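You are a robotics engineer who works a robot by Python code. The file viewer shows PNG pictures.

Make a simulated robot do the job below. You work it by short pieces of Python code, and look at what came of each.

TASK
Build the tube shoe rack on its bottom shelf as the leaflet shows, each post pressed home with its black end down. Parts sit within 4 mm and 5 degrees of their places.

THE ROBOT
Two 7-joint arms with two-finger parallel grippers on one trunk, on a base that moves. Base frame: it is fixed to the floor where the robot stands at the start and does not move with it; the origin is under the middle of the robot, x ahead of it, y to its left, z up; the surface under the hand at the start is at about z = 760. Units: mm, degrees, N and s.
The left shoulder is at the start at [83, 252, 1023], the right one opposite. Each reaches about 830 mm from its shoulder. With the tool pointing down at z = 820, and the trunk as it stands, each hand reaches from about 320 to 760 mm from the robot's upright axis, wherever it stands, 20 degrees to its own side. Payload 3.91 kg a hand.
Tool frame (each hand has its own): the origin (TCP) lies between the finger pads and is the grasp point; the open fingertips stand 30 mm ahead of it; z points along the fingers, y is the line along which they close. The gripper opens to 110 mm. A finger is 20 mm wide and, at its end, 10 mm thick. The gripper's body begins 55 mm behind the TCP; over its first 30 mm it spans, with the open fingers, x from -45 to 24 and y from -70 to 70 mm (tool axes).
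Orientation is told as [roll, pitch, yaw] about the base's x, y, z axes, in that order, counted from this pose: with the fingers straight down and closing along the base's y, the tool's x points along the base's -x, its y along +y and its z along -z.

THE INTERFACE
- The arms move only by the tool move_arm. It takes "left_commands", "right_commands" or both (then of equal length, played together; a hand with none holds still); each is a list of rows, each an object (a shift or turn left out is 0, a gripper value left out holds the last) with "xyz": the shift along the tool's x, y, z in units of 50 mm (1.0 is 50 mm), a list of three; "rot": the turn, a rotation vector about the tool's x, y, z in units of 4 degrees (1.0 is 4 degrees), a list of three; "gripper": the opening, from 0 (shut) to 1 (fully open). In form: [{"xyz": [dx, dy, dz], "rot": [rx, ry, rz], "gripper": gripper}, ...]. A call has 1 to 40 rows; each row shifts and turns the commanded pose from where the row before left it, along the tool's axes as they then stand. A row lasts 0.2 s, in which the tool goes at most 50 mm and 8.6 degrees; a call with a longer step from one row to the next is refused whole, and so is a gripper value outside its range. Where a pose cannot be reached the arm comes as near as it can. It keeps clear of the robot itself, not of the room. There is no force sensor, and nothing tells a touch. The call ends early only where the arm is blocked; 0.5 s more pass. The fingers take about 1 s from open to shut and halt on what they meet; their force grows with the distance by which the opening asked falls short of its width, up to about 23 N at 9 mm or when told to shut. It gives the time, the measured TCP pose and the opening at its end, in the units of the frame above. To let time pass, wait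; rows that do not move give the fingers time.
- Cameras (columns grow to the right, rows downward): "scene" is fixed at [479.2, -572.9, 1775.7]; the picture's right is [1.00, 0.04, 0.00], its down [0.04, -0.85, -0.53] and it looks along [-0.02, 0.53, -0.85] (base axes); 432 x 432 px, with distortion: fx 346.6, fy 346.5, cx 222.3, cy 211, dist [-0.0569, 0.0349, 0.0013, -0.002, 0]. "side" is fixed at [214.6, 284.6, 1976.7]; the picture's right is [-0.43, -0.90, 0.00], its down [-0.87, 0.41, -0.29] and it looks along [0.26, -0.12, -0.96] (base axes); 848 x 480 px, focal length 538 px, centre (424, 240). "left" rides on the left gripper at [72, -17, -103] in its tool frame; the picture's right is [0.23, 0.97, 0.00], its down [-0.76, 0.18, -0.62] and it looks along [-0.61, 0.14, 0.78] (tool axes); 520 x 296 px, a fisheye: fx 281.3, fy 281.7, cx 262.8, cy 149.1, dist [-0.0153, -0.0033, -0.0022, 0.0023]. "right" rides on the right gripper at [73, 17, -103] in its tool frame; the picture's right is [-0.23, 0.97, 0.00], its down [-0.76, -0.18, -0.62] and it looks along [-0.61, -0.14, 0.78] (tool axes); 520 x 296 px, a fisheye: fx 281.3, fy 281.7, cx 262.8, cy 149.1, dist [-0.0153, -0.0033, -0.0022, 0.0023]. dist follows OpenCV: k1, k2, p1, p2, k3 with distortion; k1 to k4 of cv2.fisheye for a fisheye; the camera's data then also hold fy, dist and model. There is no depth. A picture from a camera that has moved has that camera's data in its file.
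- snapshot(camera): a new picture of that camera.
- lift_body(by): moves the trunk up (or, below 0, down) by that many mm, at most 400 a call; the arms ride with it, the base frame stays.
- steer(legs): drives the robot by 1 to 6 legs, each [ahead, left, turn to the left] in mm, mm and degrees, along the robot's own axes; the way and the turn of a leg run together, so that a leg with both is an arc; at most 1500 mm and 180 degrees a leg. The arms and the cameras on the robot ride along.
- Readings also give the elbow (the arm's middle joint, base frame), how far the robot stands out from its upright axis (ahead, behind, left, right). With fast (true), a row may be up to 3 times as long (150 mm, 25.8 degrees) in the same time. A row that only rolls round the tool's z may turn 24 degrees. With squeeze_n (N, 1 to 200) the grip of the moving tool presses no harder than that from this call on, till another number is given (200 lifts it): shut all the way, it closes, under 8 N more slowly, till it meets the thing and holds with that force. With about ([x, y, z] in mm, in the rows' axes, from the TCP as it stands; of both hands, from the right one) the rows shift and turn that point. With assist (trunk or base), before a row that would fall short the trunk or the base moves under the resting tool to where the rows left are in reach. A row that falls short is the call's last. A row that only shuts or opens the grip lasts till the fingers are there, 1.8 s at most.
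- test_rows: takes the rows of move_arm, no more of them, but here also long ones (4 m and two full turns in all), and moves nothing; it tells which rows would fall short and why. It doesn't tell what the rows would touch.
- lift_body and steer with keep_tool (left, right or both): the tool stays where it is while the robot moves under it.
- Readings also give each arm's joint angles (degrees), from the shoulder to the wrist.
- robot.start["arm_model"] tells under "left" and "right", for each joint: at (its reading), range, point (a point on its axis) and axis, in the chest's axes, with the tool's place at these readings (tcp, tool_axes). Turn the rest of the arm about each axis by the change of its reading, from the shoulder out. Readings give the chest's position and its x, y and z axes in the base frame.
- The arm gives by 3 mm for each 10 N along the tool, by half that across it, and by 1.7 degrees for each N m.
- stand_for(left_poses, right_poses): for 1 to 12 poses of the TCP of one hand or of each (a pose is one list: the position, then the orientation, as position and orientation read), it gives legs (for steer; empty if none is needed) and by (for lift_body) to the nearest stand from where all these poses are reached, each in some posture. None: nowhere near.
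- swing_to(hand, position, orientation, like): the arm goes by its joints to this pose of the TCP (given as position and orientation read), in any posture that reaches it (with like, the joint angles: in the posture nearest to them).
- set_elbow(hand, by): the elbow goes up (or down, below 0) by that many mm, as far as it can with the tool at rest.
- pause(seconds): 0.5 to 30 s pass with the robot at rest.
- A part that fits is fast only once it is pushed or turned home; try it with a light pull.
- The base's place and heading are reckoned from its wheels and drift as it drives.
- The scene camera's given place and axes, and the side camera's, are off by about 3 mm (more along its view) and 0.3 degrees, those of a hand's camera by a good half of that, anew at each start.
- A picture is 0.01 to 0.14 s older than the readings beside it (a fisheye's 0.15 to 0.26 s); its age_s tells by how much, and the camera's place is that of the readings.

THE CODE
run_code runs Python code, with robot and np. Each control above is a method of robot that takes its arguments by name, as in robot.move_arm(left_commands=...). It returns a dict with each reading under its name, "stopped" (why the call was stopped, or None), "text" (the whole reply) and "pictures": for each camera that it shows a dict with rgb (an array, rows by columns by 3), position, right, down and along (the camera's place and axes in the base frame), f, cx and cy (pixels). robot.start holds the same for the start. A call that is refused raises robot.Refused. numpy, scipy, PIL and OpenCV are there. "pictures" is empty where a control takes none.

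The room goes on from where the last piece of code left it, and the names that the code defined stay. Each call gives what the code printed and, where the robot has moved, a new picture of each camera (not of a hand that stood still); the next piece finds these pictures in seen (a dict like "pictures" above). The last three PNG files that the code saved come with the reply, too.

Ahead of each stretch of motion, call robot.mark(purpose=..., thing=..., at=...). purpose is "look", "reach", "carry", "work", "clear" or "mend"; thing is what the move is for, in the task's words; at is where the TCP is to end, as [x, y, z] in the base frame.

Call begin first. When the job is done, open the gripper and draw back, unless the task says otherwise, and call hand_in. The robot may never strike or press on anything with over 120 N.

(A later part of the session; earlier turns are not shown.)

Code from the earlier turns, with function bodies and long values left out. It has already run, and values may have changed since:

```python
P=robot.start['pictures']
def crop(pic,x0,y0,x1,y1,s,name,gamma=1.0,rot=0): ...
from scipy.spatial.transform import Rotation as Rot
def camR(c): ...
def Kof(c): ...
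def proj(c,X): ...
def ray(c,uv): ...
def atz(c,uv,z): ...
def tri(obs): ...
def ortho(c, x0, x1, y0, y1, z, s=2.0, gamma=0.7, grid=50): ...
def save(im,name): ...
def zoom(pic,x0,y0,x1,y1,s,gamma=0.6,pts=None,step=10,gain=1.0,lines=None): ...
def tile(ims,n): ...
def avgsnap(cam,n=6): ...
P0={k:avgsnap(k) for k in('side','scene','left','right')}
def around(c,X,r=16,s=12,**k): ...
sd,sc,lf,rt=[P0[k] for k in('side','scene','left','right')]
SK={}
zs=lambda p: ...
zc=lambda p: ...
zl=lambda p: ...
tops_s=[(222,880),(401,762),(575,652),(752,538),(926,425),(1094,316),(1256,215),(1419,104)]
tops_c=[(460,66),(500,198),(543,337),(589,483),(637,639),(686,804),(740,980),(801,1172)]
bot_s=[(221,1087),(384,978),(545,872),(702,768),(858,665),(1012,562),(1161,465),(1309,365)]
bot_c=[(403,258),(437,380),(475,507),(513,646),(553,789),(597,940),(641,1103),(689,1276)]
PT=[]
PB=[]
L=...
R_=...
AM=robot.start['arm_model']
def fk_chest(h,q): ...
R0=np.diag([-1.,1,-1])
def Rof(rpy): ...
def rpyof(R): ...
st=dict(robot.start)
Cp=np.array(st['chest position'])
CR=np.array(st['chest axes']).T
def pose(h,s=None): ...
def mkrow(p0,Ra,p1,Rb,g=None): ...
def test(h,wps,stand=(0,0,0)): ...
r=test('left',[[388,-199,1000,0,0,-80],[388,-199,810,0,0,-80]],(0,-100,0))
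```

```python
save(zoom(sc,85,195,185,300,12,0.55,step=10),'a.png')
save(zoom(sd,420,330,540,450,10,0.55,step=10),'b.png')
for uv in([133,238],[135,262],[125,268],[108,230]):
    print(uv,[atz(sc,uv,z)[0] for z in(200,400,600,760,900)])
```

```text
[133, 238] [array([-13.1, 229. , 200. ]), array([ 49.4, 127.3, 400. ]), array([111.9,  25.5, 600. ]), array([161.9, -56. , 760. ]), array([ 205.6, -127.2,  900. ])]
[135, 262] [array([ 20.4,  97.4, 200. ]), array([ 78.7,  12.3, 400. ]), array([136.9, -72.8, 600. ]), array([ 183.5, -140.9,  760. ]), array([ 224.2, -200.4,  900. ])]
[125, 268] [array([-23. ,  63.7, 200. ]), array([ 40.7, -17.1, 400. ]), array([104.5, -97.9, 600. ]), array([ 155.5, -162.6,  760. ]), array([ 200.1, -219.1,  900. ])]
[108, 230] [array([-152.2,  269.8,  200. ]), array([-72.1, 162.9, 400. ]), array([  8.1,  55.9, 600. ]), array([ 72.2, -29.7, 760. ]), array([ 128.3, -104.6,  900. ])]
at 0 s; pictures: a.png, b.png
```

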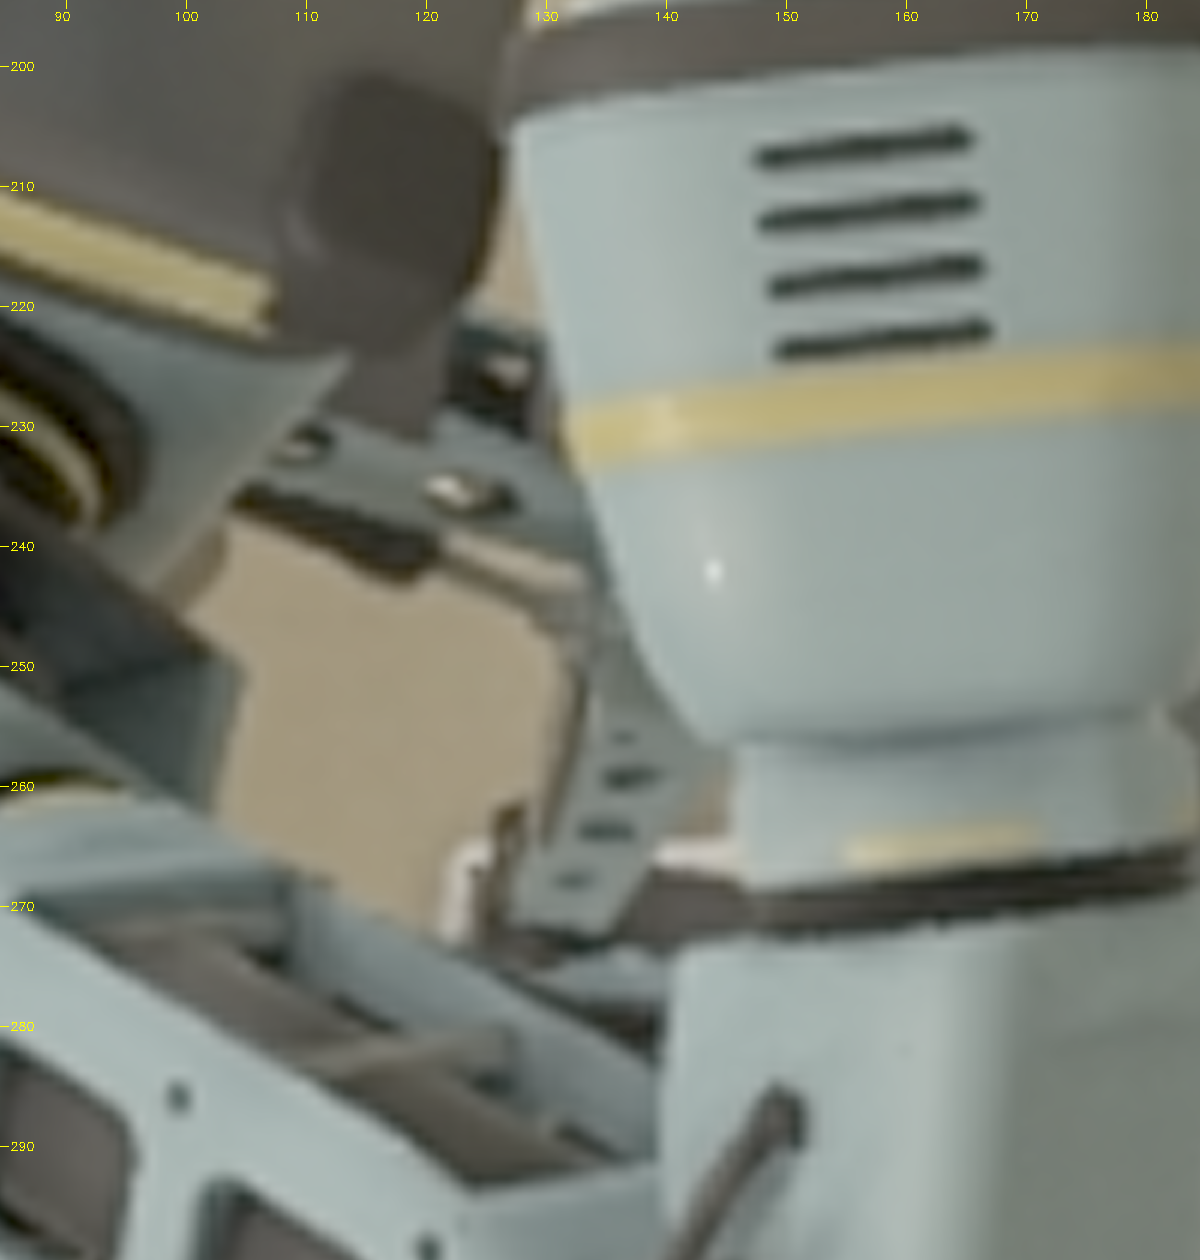

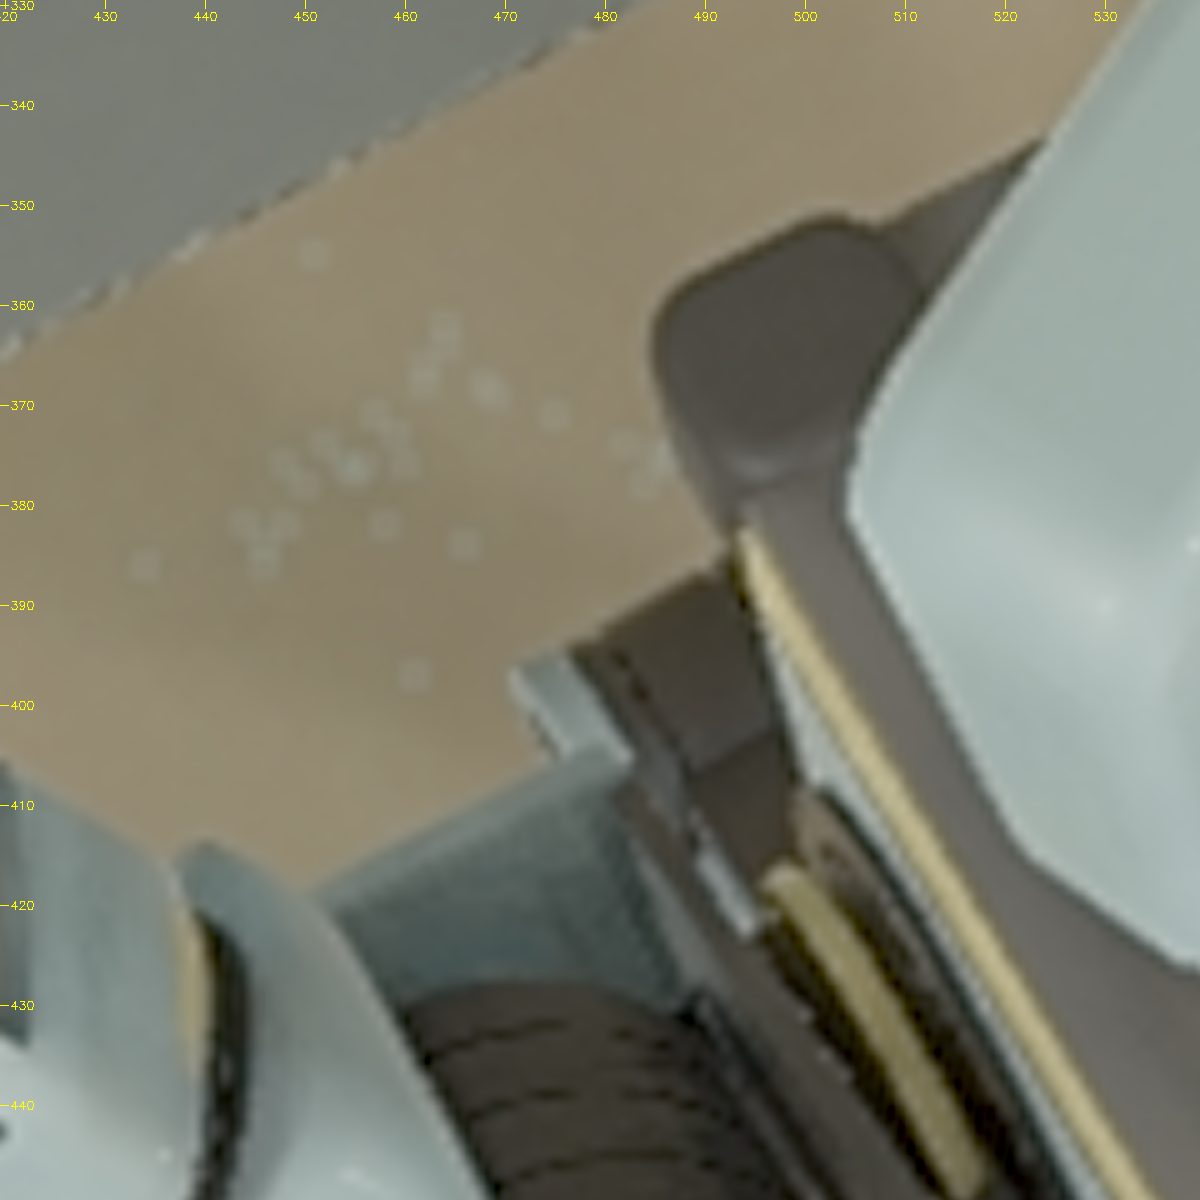

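```python
for h in('left','right'):
    p,R=pose(h); c=P[h]; print(h,R.T@(c['position']-p),np.round(camR(c)@R,4).tolist())
    c=P0[h]; print(h,R.T@(c['position']-p))
def ik(h,p,R,q0,Cp,CR,iters=60,wmid=0.3):
    rg=np.array(AM[h]['range']); q=np.array(q0,float); pc=CR.T@(p-Cp); Rc=CR.T@R
    for it in range(iters):
        x,Rx,pts,ax=fk_chest(h,q)
        e=np.r_[(pc-x)/300,Rot.from_matrix(Rc@Rx.T).as_rotvec()]
        J=np.vstack([np.cross(ax,x-pts).T/300,ax.T])
        Jp=J.T@np.linalg.inv(J@J.T+1e-4*np.eye(6))
        m=np.minimum(q-rg[:,0],rg[:,1]-q); g=np.where(q-rg[:,0]<rg[:,1]-q,1,-1)*np.exp(-m/10)*wmid*(1 if it<iters-8 else 0)
        dq=Jp@e+(np.eye(7)-Jp@J)@g; dq*=min(1,0.3/max(np.abs(dq).max(),1e-9))
        q=np.clip(q+np.degrees(dq),rg[:,0],rg[:,1])
    x,Rx,pts,ax=fk_chest(h,q)
    return q,np.linalg.norm(pc-x),np.degrees(Rot.from_matrix(Rc@Rx.T).magnitude()),np.minimum(q-rg[:,0],rg[:,1]-q).min(),pts@CR.T+Cp
def chest(stand,x=66.9,z=1033.5,pitch=34.5):
    Rz=Rot.from_euler('z',stand[2],degrees=True).as_matrix()
    return Rz@np.array([x,0,z])+[stand[0],stand[1],0],Rz@Rot.from_euler('y',pitch,degrees=True).as_matrix()
def chk(h,wps,C):
    q=st[h+'_joint angles']
    for w in wps:
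        q2,e,ea,m,pts=ik(h,np.array(w[:3],float),Rof([0,0,w[3]]),q,*C)
        print(h[0],w,'q',np.round(q2),'err %.0f %.0f margin %.0f'%(e,ea,m),'elbow',np.round(pts[3]))
for C in(dict(),dict(x=35,z=1150,pitch=20)):
    print(C)
    T=chest((130,-160,5),**C); Rk=chest((30,350,5),**C)
    chk('left',[[680,67,890,100],[713,-110,890,100],[713,-110,1000,100],[594,-25,800,10],[594,-25,800,190],[388,-199,800,100]],T)
    chk('right',[[756,-346,890,-80],[723,-169,890,-80],[723,-169,1000,-80],[643,-291,800,10],[643,-291,800,-170]],T)
    chk('left',[[586,642,910,95],[586,642,1150,95],[346,619,910,95],[346,619,1150,95],[466,630,970,5],[466,630,970,185],[466,630,1170,5],[466,630,1170,185]],Rk)
```

```text
left [  71.9  -18.  -105.5] [[0.227, 0.9739, -0.0024], [-0.7623, 0.1761, -0.6228], [-0.6061, 0.1433, 0.7825]]
left [  71.9  -18.  -105.5]
right [  69.9   17.3 -103.5] [[-0.2283, 0.9736, -0.0006], [-0.7607, -0.1788, -0.624], [-0.6076, -0.1419, 0.7813]]
right [  69.9   17.3 -103.5]
{}
l [680, 67, 890, 100] q [ 138.   34. -100.   91.  -79.   88.  -30.] err 0 0 margin 27 elbow [ 461.  284. 1087.]
l [713, -110, 890, 100] q [ 137.    5. -100.   68.  -75.   87.  -24.] err 0 0 margin 28 elbow [ 517.  128. 1090.]
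l [713, -110, 1000, 100] q [148.   2. -99.  59. -66.  95. -29.] err 0 0 margin 20 elbow [ 500.  109. 1150.]
l [594, -25, 800, 10] q [ 128.   29. -100.  109.  -90.   81.  -96.] err 0 0 margin 34 elbow [ 483.  260. 1035.]
l [594, -25, 800, 190] q [ 126.   29.  -98.  109.  -91.   83. -172.] err 0 104 margin 0 elbow [ 483.  260. 1028.]
l [388, -199, 800, 100] q [130.  -4. -99. 123. -91.  79.  42.] err 0 0 margin 19 elbow [ 523.   72. 1048.]
r [756, -346, 890, -80] q [137.  37. -99.  81. -80.  90. -52.] err 0 0 margin 25 elbow [ 528. -554. 1077.]
r [723, -169, 890, -80] q [136.  15. -99.  75. -77.  88. -36.] err 0 0 margin 27 elbow [ 562. -432. 1086.]
r [723, -169, 1000, -80] q [148.  12. -99.  67. -67.  95. -41.] err 0 0 margin 20 elbow [ 543. -417. 1150.]
r [643, -291, 800, 10] q [ 124.   41.  -95.  108.  -92.   85. -117.] err 0 0 margin 30 elbow [ 523. -574. 1018.]
r [643, -291, 800, -170] q [ 128.   40. -100.  108.  -90.   82.   63.] err 0 0 margin 33 elbow [ 523. -572. 1033.]
l [586, 642, 910, 95] q [ 140.   40. -100.   88.  -78.   90.  -43.] err 0 0 margin 25 elbow [ 337.  824. 1092.]
l [586, 642, 1150, 95] q [ 164.   26. -105.   58.  -61.  111.  -57.] err 0 0 margin 4 elbow [ 325.  749. 1215.]
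l [346, 619, 910, 95] q [141.  63. -89. 142. -73.  94. -11.] err 0 0 margin 2 elbow [ 235.  906. 1072.]
l [346, 619, 1150, 95] q [167.  51. -79. 112. -44. 115. -15.] err 5 2 margin 0 elbow [ 237.  862. 1184.]
l [466, 630, 970, 5] q [ 147.   52.  -93.  114.  -71.   98. -117.] err 0 0 margin 17 elbow [ 279.  870. 1109.]
l [466, 630, 970, 185] q [148.  52. -94. 114. -71.  98.  62.] err 0 0 margin 17 elbow [ 279.  870. 1109.]
l [466, 630, 1170, 5] q [ 169.   40.  -93.   87.  -55.  115. -126.] err 2 1 margin 0 elbow [ 271.  817. 1211.]
l [466, 630, 1170, 185] q [169.  40. -93.  87. -55. 115.  54.] err 2 1 margin 0 elbow [ 271.  817. 1211.]
{'x': 35, 'z': 1150, 'pitch': 20}
l [680, 67, 890, 100] q [ 112.   30. -104.   82.  -86.   77.  -34.] err 0 0 margin 38 elbow [ 451.  263. 1147.]
l [713, -110, 890, 100] q [ 110.    1. -103.   57.  -83.   79.  -30.] err 0 0 margin 24 elbow [ 496.  102. 1134.]
l [713, -110, 1000, 100] q [ 122.    1. -104.   57.  -72.   85.  -31.] err 0 0 margin 24 elbow [ 490.  102. 1206.]
l [594, -25, 800, 10] q [ 100.   25. -104.   96. -101.   73. -102.] err 0 0 margin 42 elbow [ 459.  236. 1084.]
l [594, -25, 800, 190] q [ 112.   21. -120.   96.  -91.   61. -172.] err 0 108 margin 0 elbow [ 473.  216. 1140.]
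l [388, -199, 800, 100] q [  97.   -2. -109.  113. -109.   78.   34.] err 0 0 margin 21 elbow [ 485.   85. 1061.]
r [756, -346, 890, -80] q [107.  32. -96.  71. -90.  82. -57.] err 0 0 margin 33 elbow [ 514. -533. 1124.]
r [723, -169, 890, -80] q [108.  11. -99.  65. -88.  81. -41.] err 0 0 margin 34 elbow [ 539. -412. 1127.]
r [723, -169, 1000, -80] q [ 121.   11. -102.   65.  -76.   86.  -42.] err 0 0 margin 29 elbow [ 534. -413. 1203.]
r [643, -291, 800, 10] q [  95.   36.  -95.   95. -104.   77. -124.] err 0 0 margin 38 elbow [ 496. -552. 1065.]
r [643, -291, 800, -170] q [ 100.   35. -102.   95. -100.   73.   57.] err 0 0 margin 42 elbow [ 503. -548. 1086.]
l [586, 642, 910, 95] q [ 114.   37. -104.   81.  -85.   79.  -47.] err 0 0 margin 36 elbow [ 330.  805. 1155.]
l [586, 642, 1150, 95] q [ 142.   30. -112.   69.  -63.   96.  -55.] err 0 0 margin 19 elbow [ 309.  771. 1295.]
l [346, 619, 910, 95] q [ 116.   61. -107.  138.  -96.   80.  -13.] err 0 0 margin 6 elbow [ 224.  897. 1156.]
l [346, 619, 1150, 95] q [148.  57. -94. 126. -57. 100. -19.] err 0 0 margin 15 elbow [ 202.  882. 1268.]
l [466, 630, 970, 5] q [ 122.   51. -102.  113.  -84.   85. -120.] err 0 0 margin 30 elbow [ 268.  865. 1184.]
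l [466, 630, 970, 185] q [ 127.   50. -108.  113.  -82.   81.   60.] err 0 0 margin 31 elbow [ 267.  862. 1201.]
l [466, 630, 1170, 5] q [ 149.   45. -104.  100.  -61.   99. -127.] err 0 0 margin 16 elbow [ 247.  838. 1297.]
l [466, 630, 1170, 185] q [ 149.   45. -105.  100.  -61.   99.   53.] err 0 0 margin 16 elbow [ 246.  837. 1298.]
at 0 s; pictures: none, as the robot has not moved
```

```python
LOG=[]
def upd(r,show=True):
    global st
    st=dict(st); st.update({k:v for k,v in r.items() if k not in('pictures',)})
    if show:
        print('t',r.get('t'),'stopped',r.get('stopped'),'base',r.get('robot x, y, heading'))
        for h in('left','right'):
            if h+'_position' in r: print(' ',h,r[h+'_position'],r[h+'_orientation'],'grip',r[h+'_grip_width'],'q',np.round(r[h+'_joint angles']),'elb',np.round(r[h+'_elbow']))
    return r
robot.mark(purpose='reach',thing='posts',at=[680,67,890])
r=upd(robot.lift_body(by=120,keep_tool='both')); print(r['text'])
```

```text
t 2.5 stopped None base [1.8, -2.0, -0.0]
  left [398.6, 166.3, 1121.4] [-0.1, 0.1, 0.0] grip 110.1 q [ 136.   42.  -81.  117.  -67.  103. -101.] elb [ 313.  452. 1230.]
  right [334.1, -147.6, 1084.3] [-0.1, 0.1, 0.0] grip 109.9 q [123.  39. -69. 131. -69. 105. -84.] elb [ 337. -440. 1183.]
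t: 2.5
left_position: [398.6, 166.3, 1121.4]
left_orientation: [-0.1, 0.1, 0.0]
left_grip_width: 110.1
left_joint angles: [135.6, 42.0, -80.7, 116.9, -66.7, 102.7, -101.2]
left_elbow: [313.2, 451.6, 1229.7]
right_position: [334.1, -147.6, 1084.3]
right_orientation: [-0.1, 0.1, 0.0]
right_grip_width: 109.9
right_joint angles: [123.2, 39.3, -68.7, 130.9, -68.7, 105.4, -84.5]
right_elbow: [337.2, -439.6, 1182.7]
trunk travel left (down, up): [-403.0, 111.0]
robot x, y, heading: [1.8, -2.0, -0.0]
stands out: [444.0, 290.0, 520.0, 514.0]
chest position: [45.1, -0.7, 1148.8]
chest axes: [[0.895, 0.0, -0.4462], [0.0, 1.0, 0.0], [0.4462, 0.0, 0.895]]
at 2 s; pictures: scene, side
```

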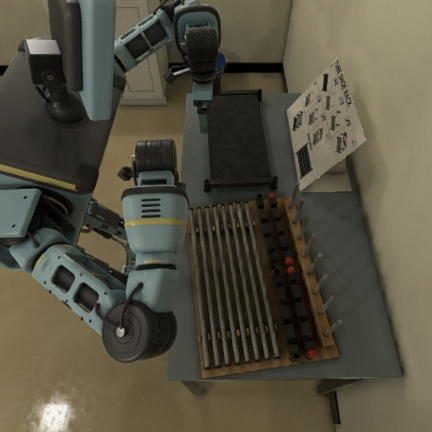

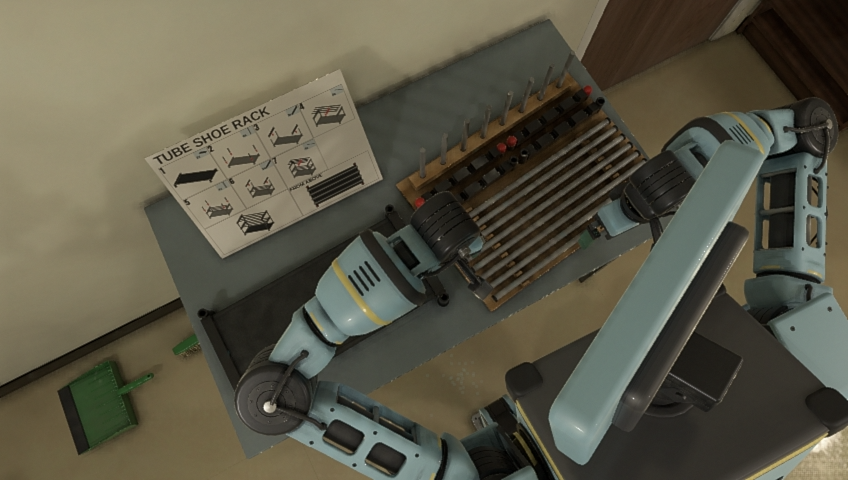

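```python
PA={k:avgsnap(k,4) for k in('left','right')}
for h in('left','right'):
    p,R=pose(h); c=PA[h]; print(h,R.T@(c['position']-p))
r=upd(robot.steer(legs=[[130,-150,0]])); print(r['text'][-420:])
for h in('left','right'):
    p,R=pose(h); c=r['pictures'].get(h)
    if c: print(h,R.T@(c['position']-p))
```

```text
left [  70.9  -17.7 -102.1]
right [  69.7   17.8 -103.5]
t 4.8 stopped None base [127.3, -146.3, -0.3]
  left [527.6, 19.2, 1120.4] [-0.1, 0.0, 0.0] grip 110.1 q [ 136.   42.  -81.  117.  -67.  103. -101.] elb [ 442.  303. 1234.]
  right [462.7, -293.8, 1085.6] [-0.1, 0.0, -0.1] grip 109.9 q [123.  39. -69. 131. -69. 106. -84.] elb [ 462. -589. 1183.]
rientation: [-0.1, 0.0, -0.1]
right_grip_width: 109.9
right_joint angles: [123.3, 39.3, -68.7, 130.9, -68.7, 105.5, -84.5]
right_elbow: [461.7, -589.0, 1182.6]
trunk travel left (down, up): [-403.0, 111.0]
robot x, y, heading: [127.3, -146.3, -0.3]
stands out: [444.0, 290.0, 520.0, 514.0]
chest position: [172.0, -147.1, 1149.7]
chest axes: [[0.8949, -0.0011, -0.4463], [0.0014, 1.0, 0.0003], [0.4463, -0.0009, 0.8949]]
at 5 s; pictures: scene, right, left, side
```

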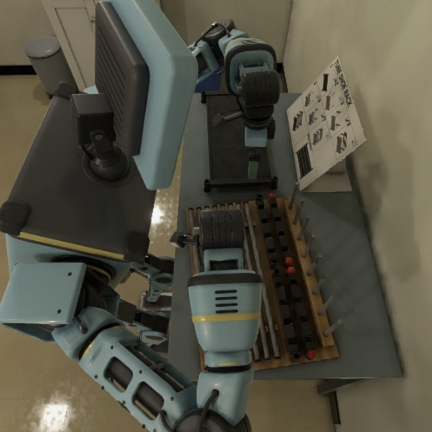

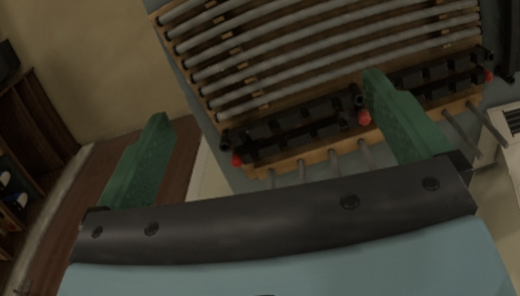

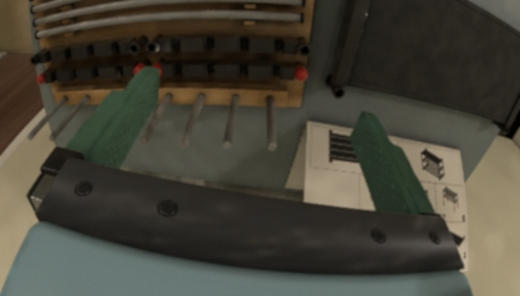

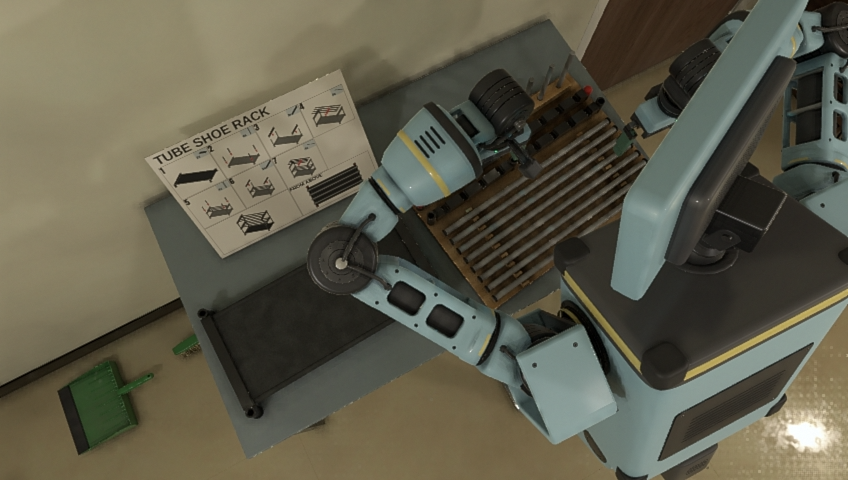

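```python
from scipy.spatial.transform import Slerp
def fkpose(h,s=None):
    s=s or st; Cp=np.array(s['chest position']); CR=np.array(s['chest axes']).T
    p,R,_,_=fk_chest(h,s[h+'_joint angles']); return CR@p+Cp,CR@R
cmd={h:pose(h) for h in('left','right')}
def Y(yaw): return Rof([0,0,yaw])
def dense(p0,Ra,wps,g0):
    # wps: dicts p,R,v(mm/s),w(deg/s),r(corner radius),g
    Ps=[p0]+[np.array(w['p'],float) for w in wps]; Rs=[Ra]; Gs=[g0]
    for w in wps: Rs.append(w.get('R',Rs[-1])); Gs.append(w.get('g',Gs[-1]))
    n=len(wps); sl=Slerp(np.arange(n+1),Rot.from_matrix(np.array(Rs)))
    u=np.linspace(0,n,n*200+1); i=np.minimum(u.astype(int),n-1); f=u-i; A=np.array(Ps)
    X=A[i]+(A[i+1]-A[i])*f[:,None]
    L=[max(np.linalg.norm(A[k+1]-A[k]),1e-6) for k in range(n)]
    for k in range(1,n):
        r=min(wps[k-1].get('r',25),0.49*L[k-1],0.49*L[k])
        if r<0.5: continue
        a,b=r/L[k-1],r/L[k]; Pa=A[k]+(A[k-1]-A[k])*a; Pb=A[k]+(A[k+1]-A[k])*b
        m=(u>k-a)&(u<k+b); t=np.where(u[m]<k,0.5*(u[m]-(k-a))/a,0.5+0.5*(u[m]-k)/b)[:,None]
        X[m]=(1-t)**2*Pa+2*t*(1-t)*A[k]+t**2*Pb
    Rr=sl(u); G=np.interp(u,np.arange(n+1),Gs)
    v=np.array([w.get('v',200) for w in wps])[i[:-1]]; wv=np.array([w.get('w',38) for w in wps])[i[:-1]]
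    ds=np.linalg.norm(np.diff(X,axis=0),axis=1); da=np.degrees((Rr[:-1].inv()*Rr[1:]).magnitude())
    e=np.maximum(np.maximum(ds,da*v/wv),1e-4); sp=np.r_[0,np.minimum(v[:-1],v[1:]),0].astype(float); acc=400
    for k in range(1,len(sp)): sp[k]=min(sp[k],np.sqrt(sp[k-1]**2+2*acc*e[k-1]))
    for k in range(len(sp)-2,-1,-1): sp[k]=min(sp[k],np.sqrt(sp[k+1]**2+2*acc*e[k]))
    T=np.r_[0,np.cumsum(2*e/np.maximum(sp[:-1]+sp[1:],1e-6))]
    return T,u,X,sl,G
grip={'left':1.0,'right':1.0}
def plan(**hw):
    D={h:dense(*cmd[h],w,grip[h]) for h,w in hw.items() if w}
    N=max(1,int(np.ceil(max(d[0][-1] for d in D.values())/0.2)))
    out={}
    for h,(T,u,X,sl,G) in D.items():
        uu=np.interp(np.arange(1,N+1)/N*T[-1],T,u); uu[-1]=u[-1]
        ps=np.stack([np.interp(uu,u,X[:,k]) for k in range(3)],1); Rs=sl(uu).as_matrix(); gs=np.interp(uu,u,G)
        hasg=any('g' in w for w in hw[h])
        p,R=cmd[h]; rows=[]
        for k in range(N): rows.append(mkrow(p,R,ps[k],Rs[k],gs[k] if hasg else None)); p,R=ps[k],Rs[k]
        out[h]=(rows,(p,R),gs[-1])
    return out
def dev(h):
    p,R=pose(h); return p-cmd[h][0], Rot.from_matrix(R@cmd[h][1].T).as_rotvec(degrees=True)
def report(r):
    print('t',r.get('t'),'stopped',r.get('stopped'))
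    for h in('left','right'):
        d,a=dev(h); print(' ',h[0],'cmd',cmd[h][0],'dev',d,'fkdev',fkpose(h)[0]-cmd[h][0],'rot',np.round(a,2).tolist(),'grip',st[h+'_grip_width'],'q',np.round(st[h+'_joint angles']).astype(int).tolist())
last={}
def go(dry=False,kw={},**hw):
    o=plan(**hw); args={h+'_commands':v[0] for h,v in o.items()}
    t=robot.test_rows(**args)
    short=any('would fall short' in k and t[k] not in(None,'none','no','') for k in t if k not in('text','pictures','stopped')) and 'row' in str([t[k] for k in t if 'would fall short' in k])
    if dry or short:
        print('rows',len(list(args.values())[0]),t['text'])
        if short and not dry: raise RuntimeError('would fall short')
        return
    r=upd(robot.move_arm(**args,**kw),False)
    for h,v in o.items(): cmd[h]=v[1]; grip[h]=v[2]
    last.clear(); last.update(r); report(r); LOG.append(({h:cmd[h] for h in cmd},{k:v for k,v in r.items() if k!='pictures'}))
    if r['stopped']: print(r['text']); raise RuntimeError('stopped')
    return r
V={}
def view(name,cams=('left','right'),n=4):
    o={}
    for c in cams:
        p=avgsnap(c,n)
        if c in('left','right'): p['cmd']=cmd[c]; p['read']=pose(c); p['fk']=fkpose(c); p['w']=st[c+'_grip_width']; p['hand']=c
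        o[c]=p
    V[name]=o; return o
v=view('T0')
for h in('left','right'):
    p,R=pose(h); print(h,R.T@(v[h]['position']-p),fkpose(h)[0]-p)
allp=np.array(PT+PB+list(SK.values()))
save(zoom(v['left'],0,0,520,200,3.5,0.55,step=20,pts=proj(v['left'],allp)),'a.png')
save(zoom(v['right'],0,0,520,200,3.5,0.55,step=20,pts=proj(v['right'],allp)),'b.png')
go(dry=True,left=[dict(p=[680,67,992],R=Y(20),g=0.42)],right=[dict(p=[723,-169,992],R=Y(-5),g=0.42)])
```

```text
left [  71.6  -16.6 -104.3] [-1.7  0.1  2.9]
right [  70.5   14.9 -103.2] [-1.1 -0.6  0.7]
rows 11 every row is in reach
at 5 s; pictures: scene, side, a.png, b.png
```

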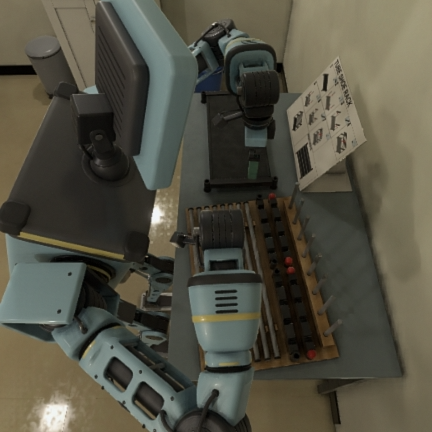

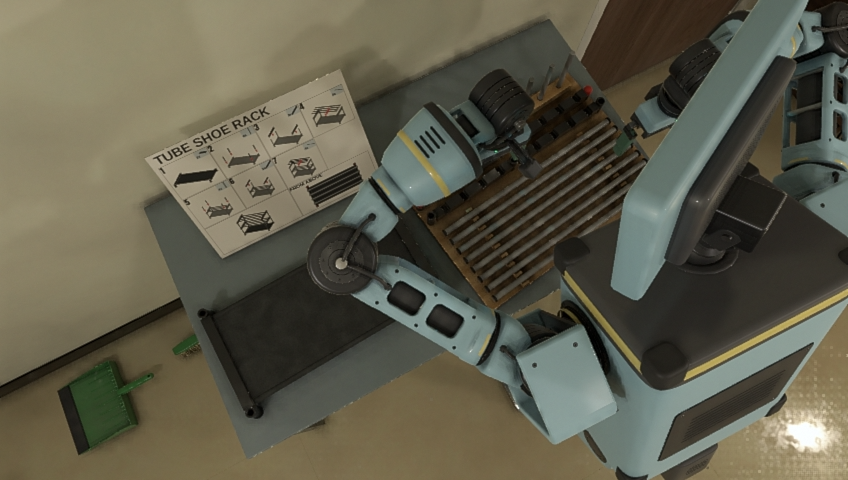

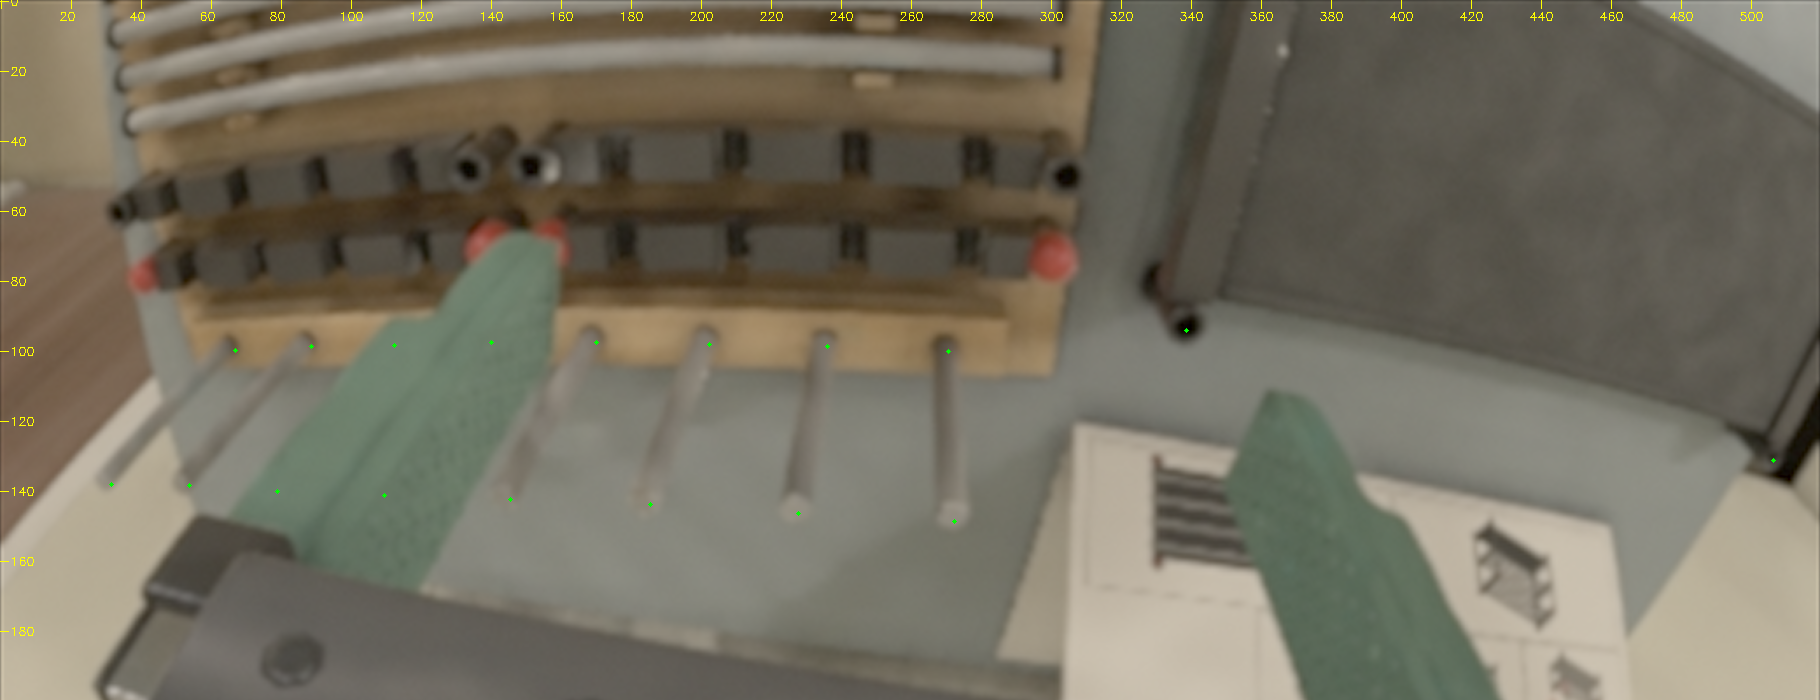

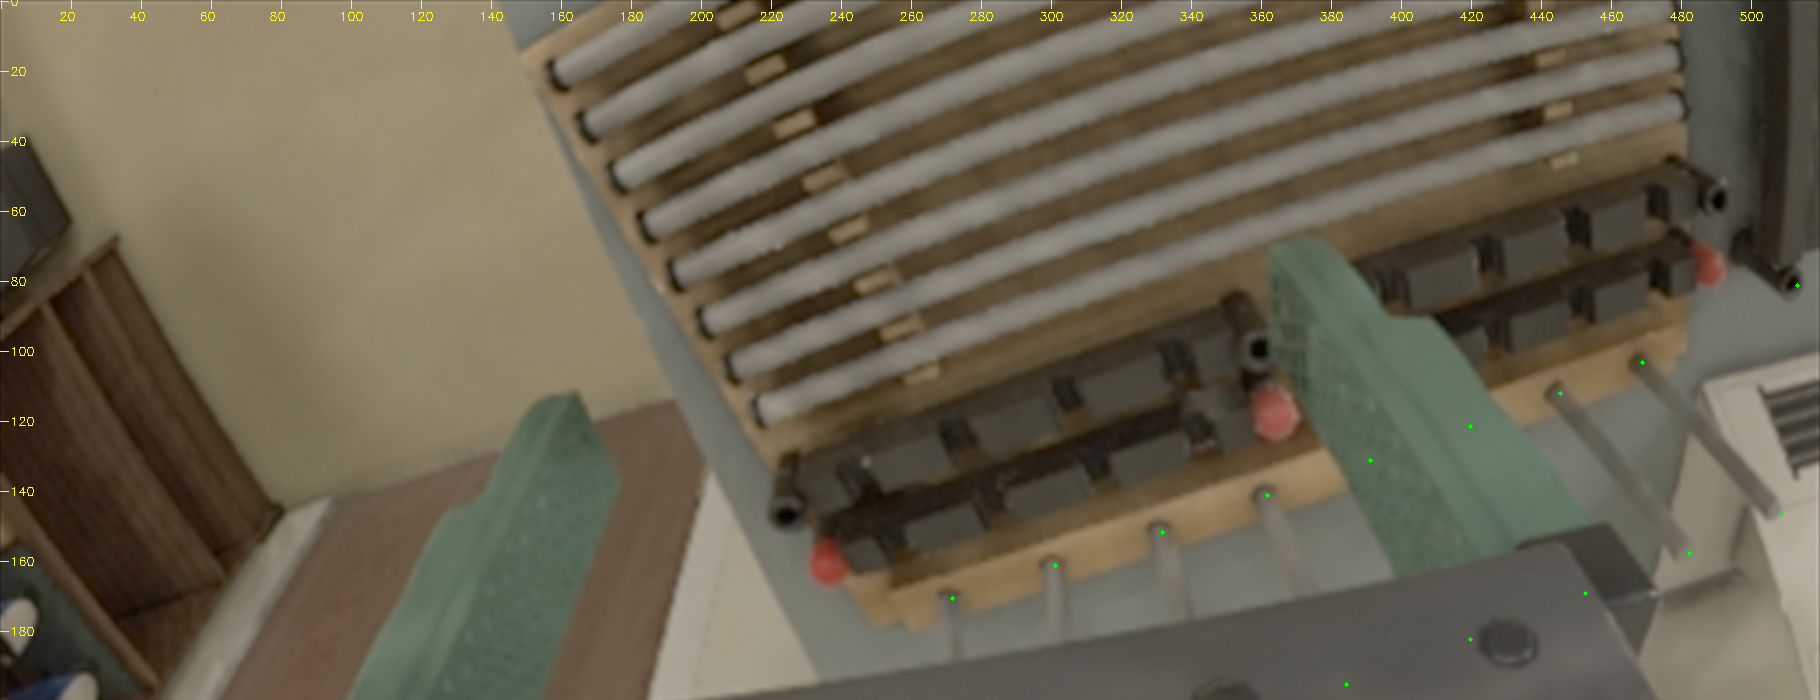

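```python
def go(dry=False,kw={},**hw):
    o=plan(**hw); args={h+'_commands':v[0] for h,v in o.items()}
    t=robot.test_rows(**args); short='every row is in reach' not in t['text']
    if dry or short:
        print('rows',len(list(args.values())[0]),t['text'])
        if short and not dry: raise RuntimeError('would fall short')
        return
    r=upd(robot.move_arm(**args,**kw),False)
    for h,v in o.items(): cmd[h]=v[1]; grip[h]=v[2]
    last.clear(); last.update(r); report(r); LOG.append(({h:cmd[h] for h in cmd},{k:v for k,v in r.items() if k!='pictures'}))
    if r['stopped']: print(r['text']); raise RuntimeError('stopped')
    return r
robot.mark(purpose='reach',thing='posts',at=[679,66,884])
go(left=[dict(p=[679,66,985],R=Y(20),g=0.42)],right=[dict(p=[722,-170,985],R=Y(-5),g=0.42)])
v=view('T1')
for h in('left','right'):
    p,R=cmd[h]; print(h,R.T@(v[h]['position']-p))
save(zoom(v['left'],60,0,460,200,4.5,0.55,step=20,pts=proj(v['left'],allp)),'a.png')
save(zoom(v['right'],60,0,460,200,4.5,0.55,step=20,pts=proj(v['right'],allp)),'b.png')
```

```text
t 7.7 stopped None
  l cmd [679.  66. 985.] dev [0.6 0.7 2.4] fkdev [ 1.  -1.2  1.8] rot [0.03, 0.22, -0.0] grip 46.3 q [120, 39, -90, 91, -87, 93, -108]
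  r cmd [ 722. -170.  985.] dev [-0.6 -0.5 -1.2] fkdev [ 0.3 -0.3  0. ] rot [-0.13, -0.29, 0.1] grip 46.1 q [117, 6, -86, 62, -91, 94, -119]
left [  71.9  -17.  -105.6]
right [  71.9   17.3 -102.4]
at 8 s; pictures: scene, right, left, side, a.png, b.png
```

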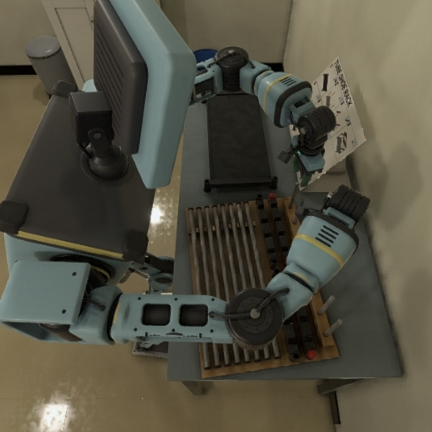

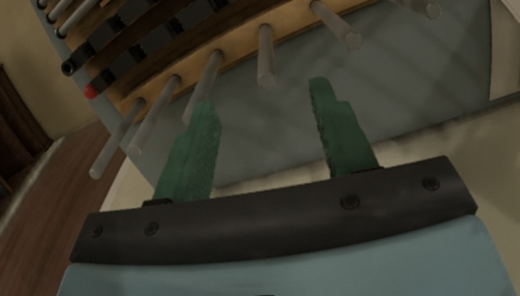

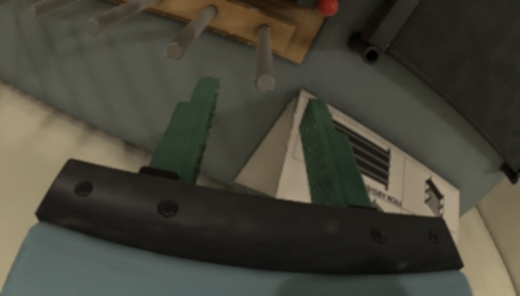

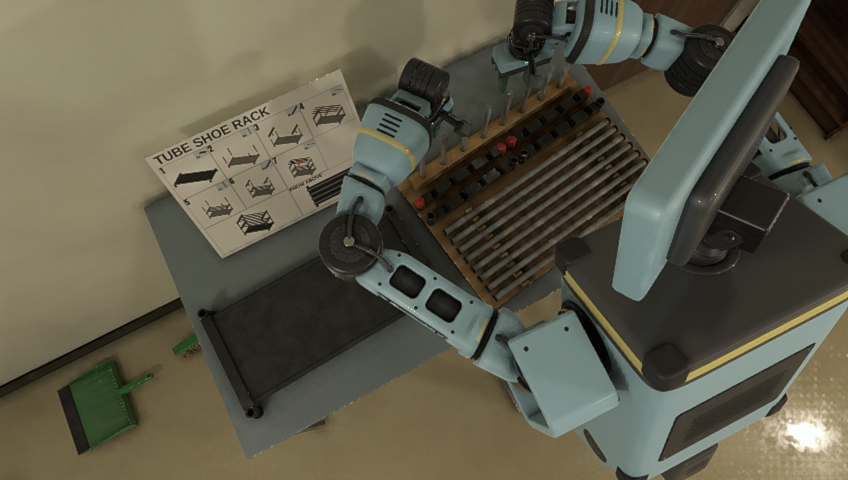

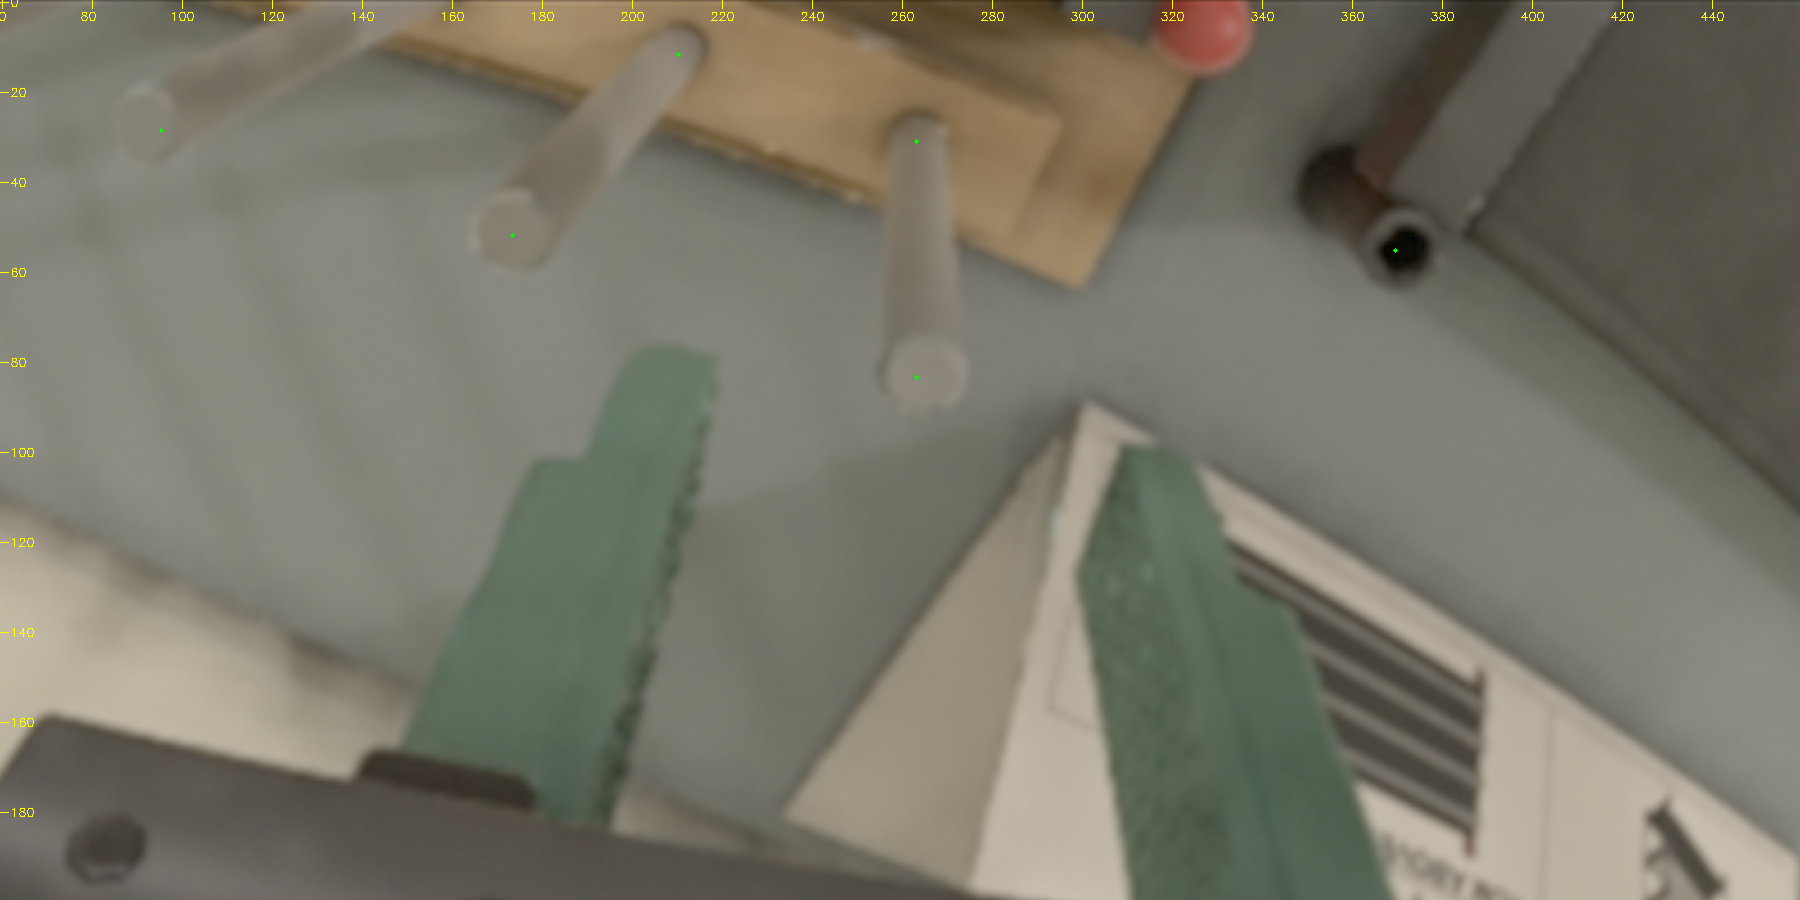

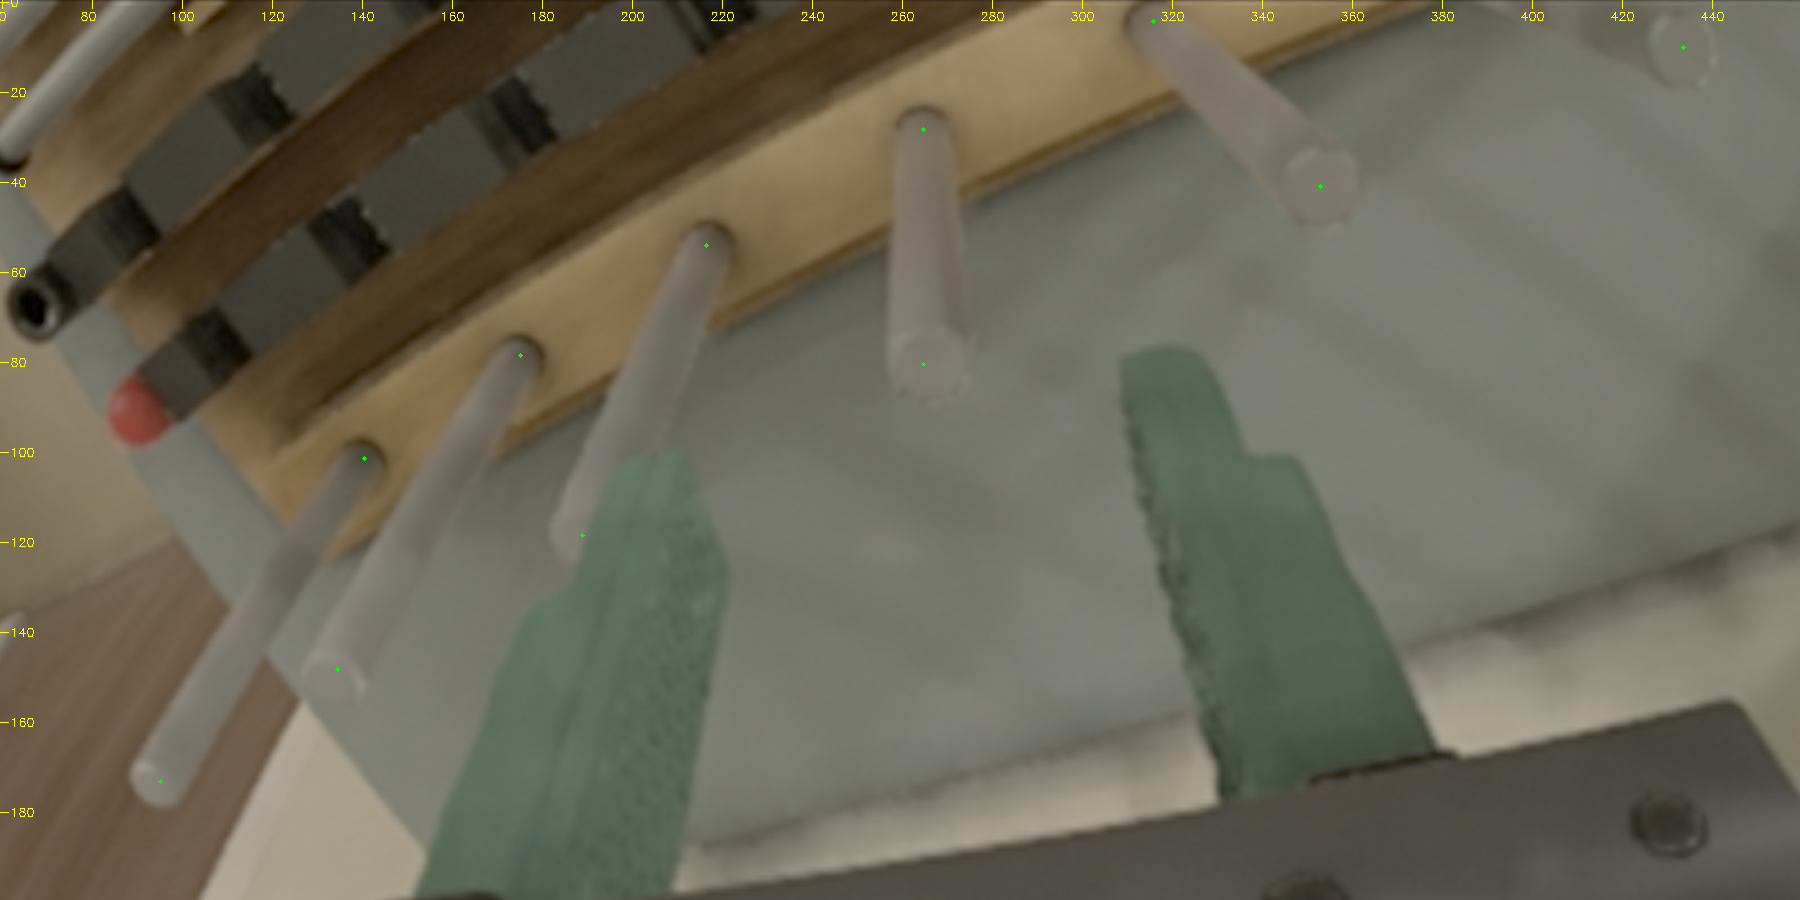

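```python
MT={}
for h in('left','right'):
    Ms=[camR(c)@R for c,R in((P[h],Rof(robot.start[h+'_orientation'])),(V['T0'][h],V['T0'][h]['read'][1]),(V['T1'][h],V['T1'][h]['read'][1]))]
    M=Rot.from_matrix(np.array(Ms)).mean(); print(h,[np.round((Rot.from_matrix(m)*M.inv()).as_rotvec(degrees=True),2).tolist() for m in Ms])
    MT[h]=[np.array([71.5,-17.2,-103.8]) if h=='left' else np.array([71.3,17,-103.2]),M.as_matrix()]
def toolcam(c,h=None,mt=None):
    h=h or c['hand']; t,M=mt or MT[h]; o=dict(c); o['position']=t; o['right'],o['down'],o['along']=M; return o
def fing(w): return np.array([[x,s*w/2,30] for s in(-1,1) for x in(10,-10)])
ims=[]
for h in('left','right'):
    for n in('T0','T1'):
        c=toolcam(V[n][h]); w=c['w']; U=proj(c,fing(w)); print(h,n,U.tolist())
        for k in(0,2):
            m=(U[k]+U[k+1])/2; ims.append(zoom(c,m[0]-25,m[1]-28,m[0]+25,m[1]+28,9,0.55,pts=U,gain=1.6))
save(tile(ims,4),'a.png')
```

```text
left [[0.0, -0.11, -0.03], [-0.11, 0.06, 0.02], [0.11, 0.05, 0.01]]
right [[0.05, 0.0, -0.04], [-0.06, -0.13, -0.05], [0.02, 0.13, 0.09]]
left T0 [[165.67961069820745, 66.63845472518426], [163.79147024727487, 99.18324016696101], [361.6330120679753, 107.49955879120367], [348.5653987990262, 135.10351894279776]]
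left T1 [[224.50947959880412, 76.48524458125104], [218.85082566892504, 108.83350682675291], [309.87025748524746, 94.4522626264152], [299.04847376288865, 124.48943783091465]]
right T0 [[163.9731314538908, 107.59805948657154], [177.1493287246786, 135.27895115861332], [360.33486374518793, 66.3153272114977], [362.2531901672174, 98.9778053521616]]
right T1 [[215.94948179779962, 94.40009757185612], [226.85977677312314, 124.5381534555968], [301.29367909148914, 76.29002333349284], [307.01435310154005, 108.75360017615921]]
at 8 s; pictures: a.png
```

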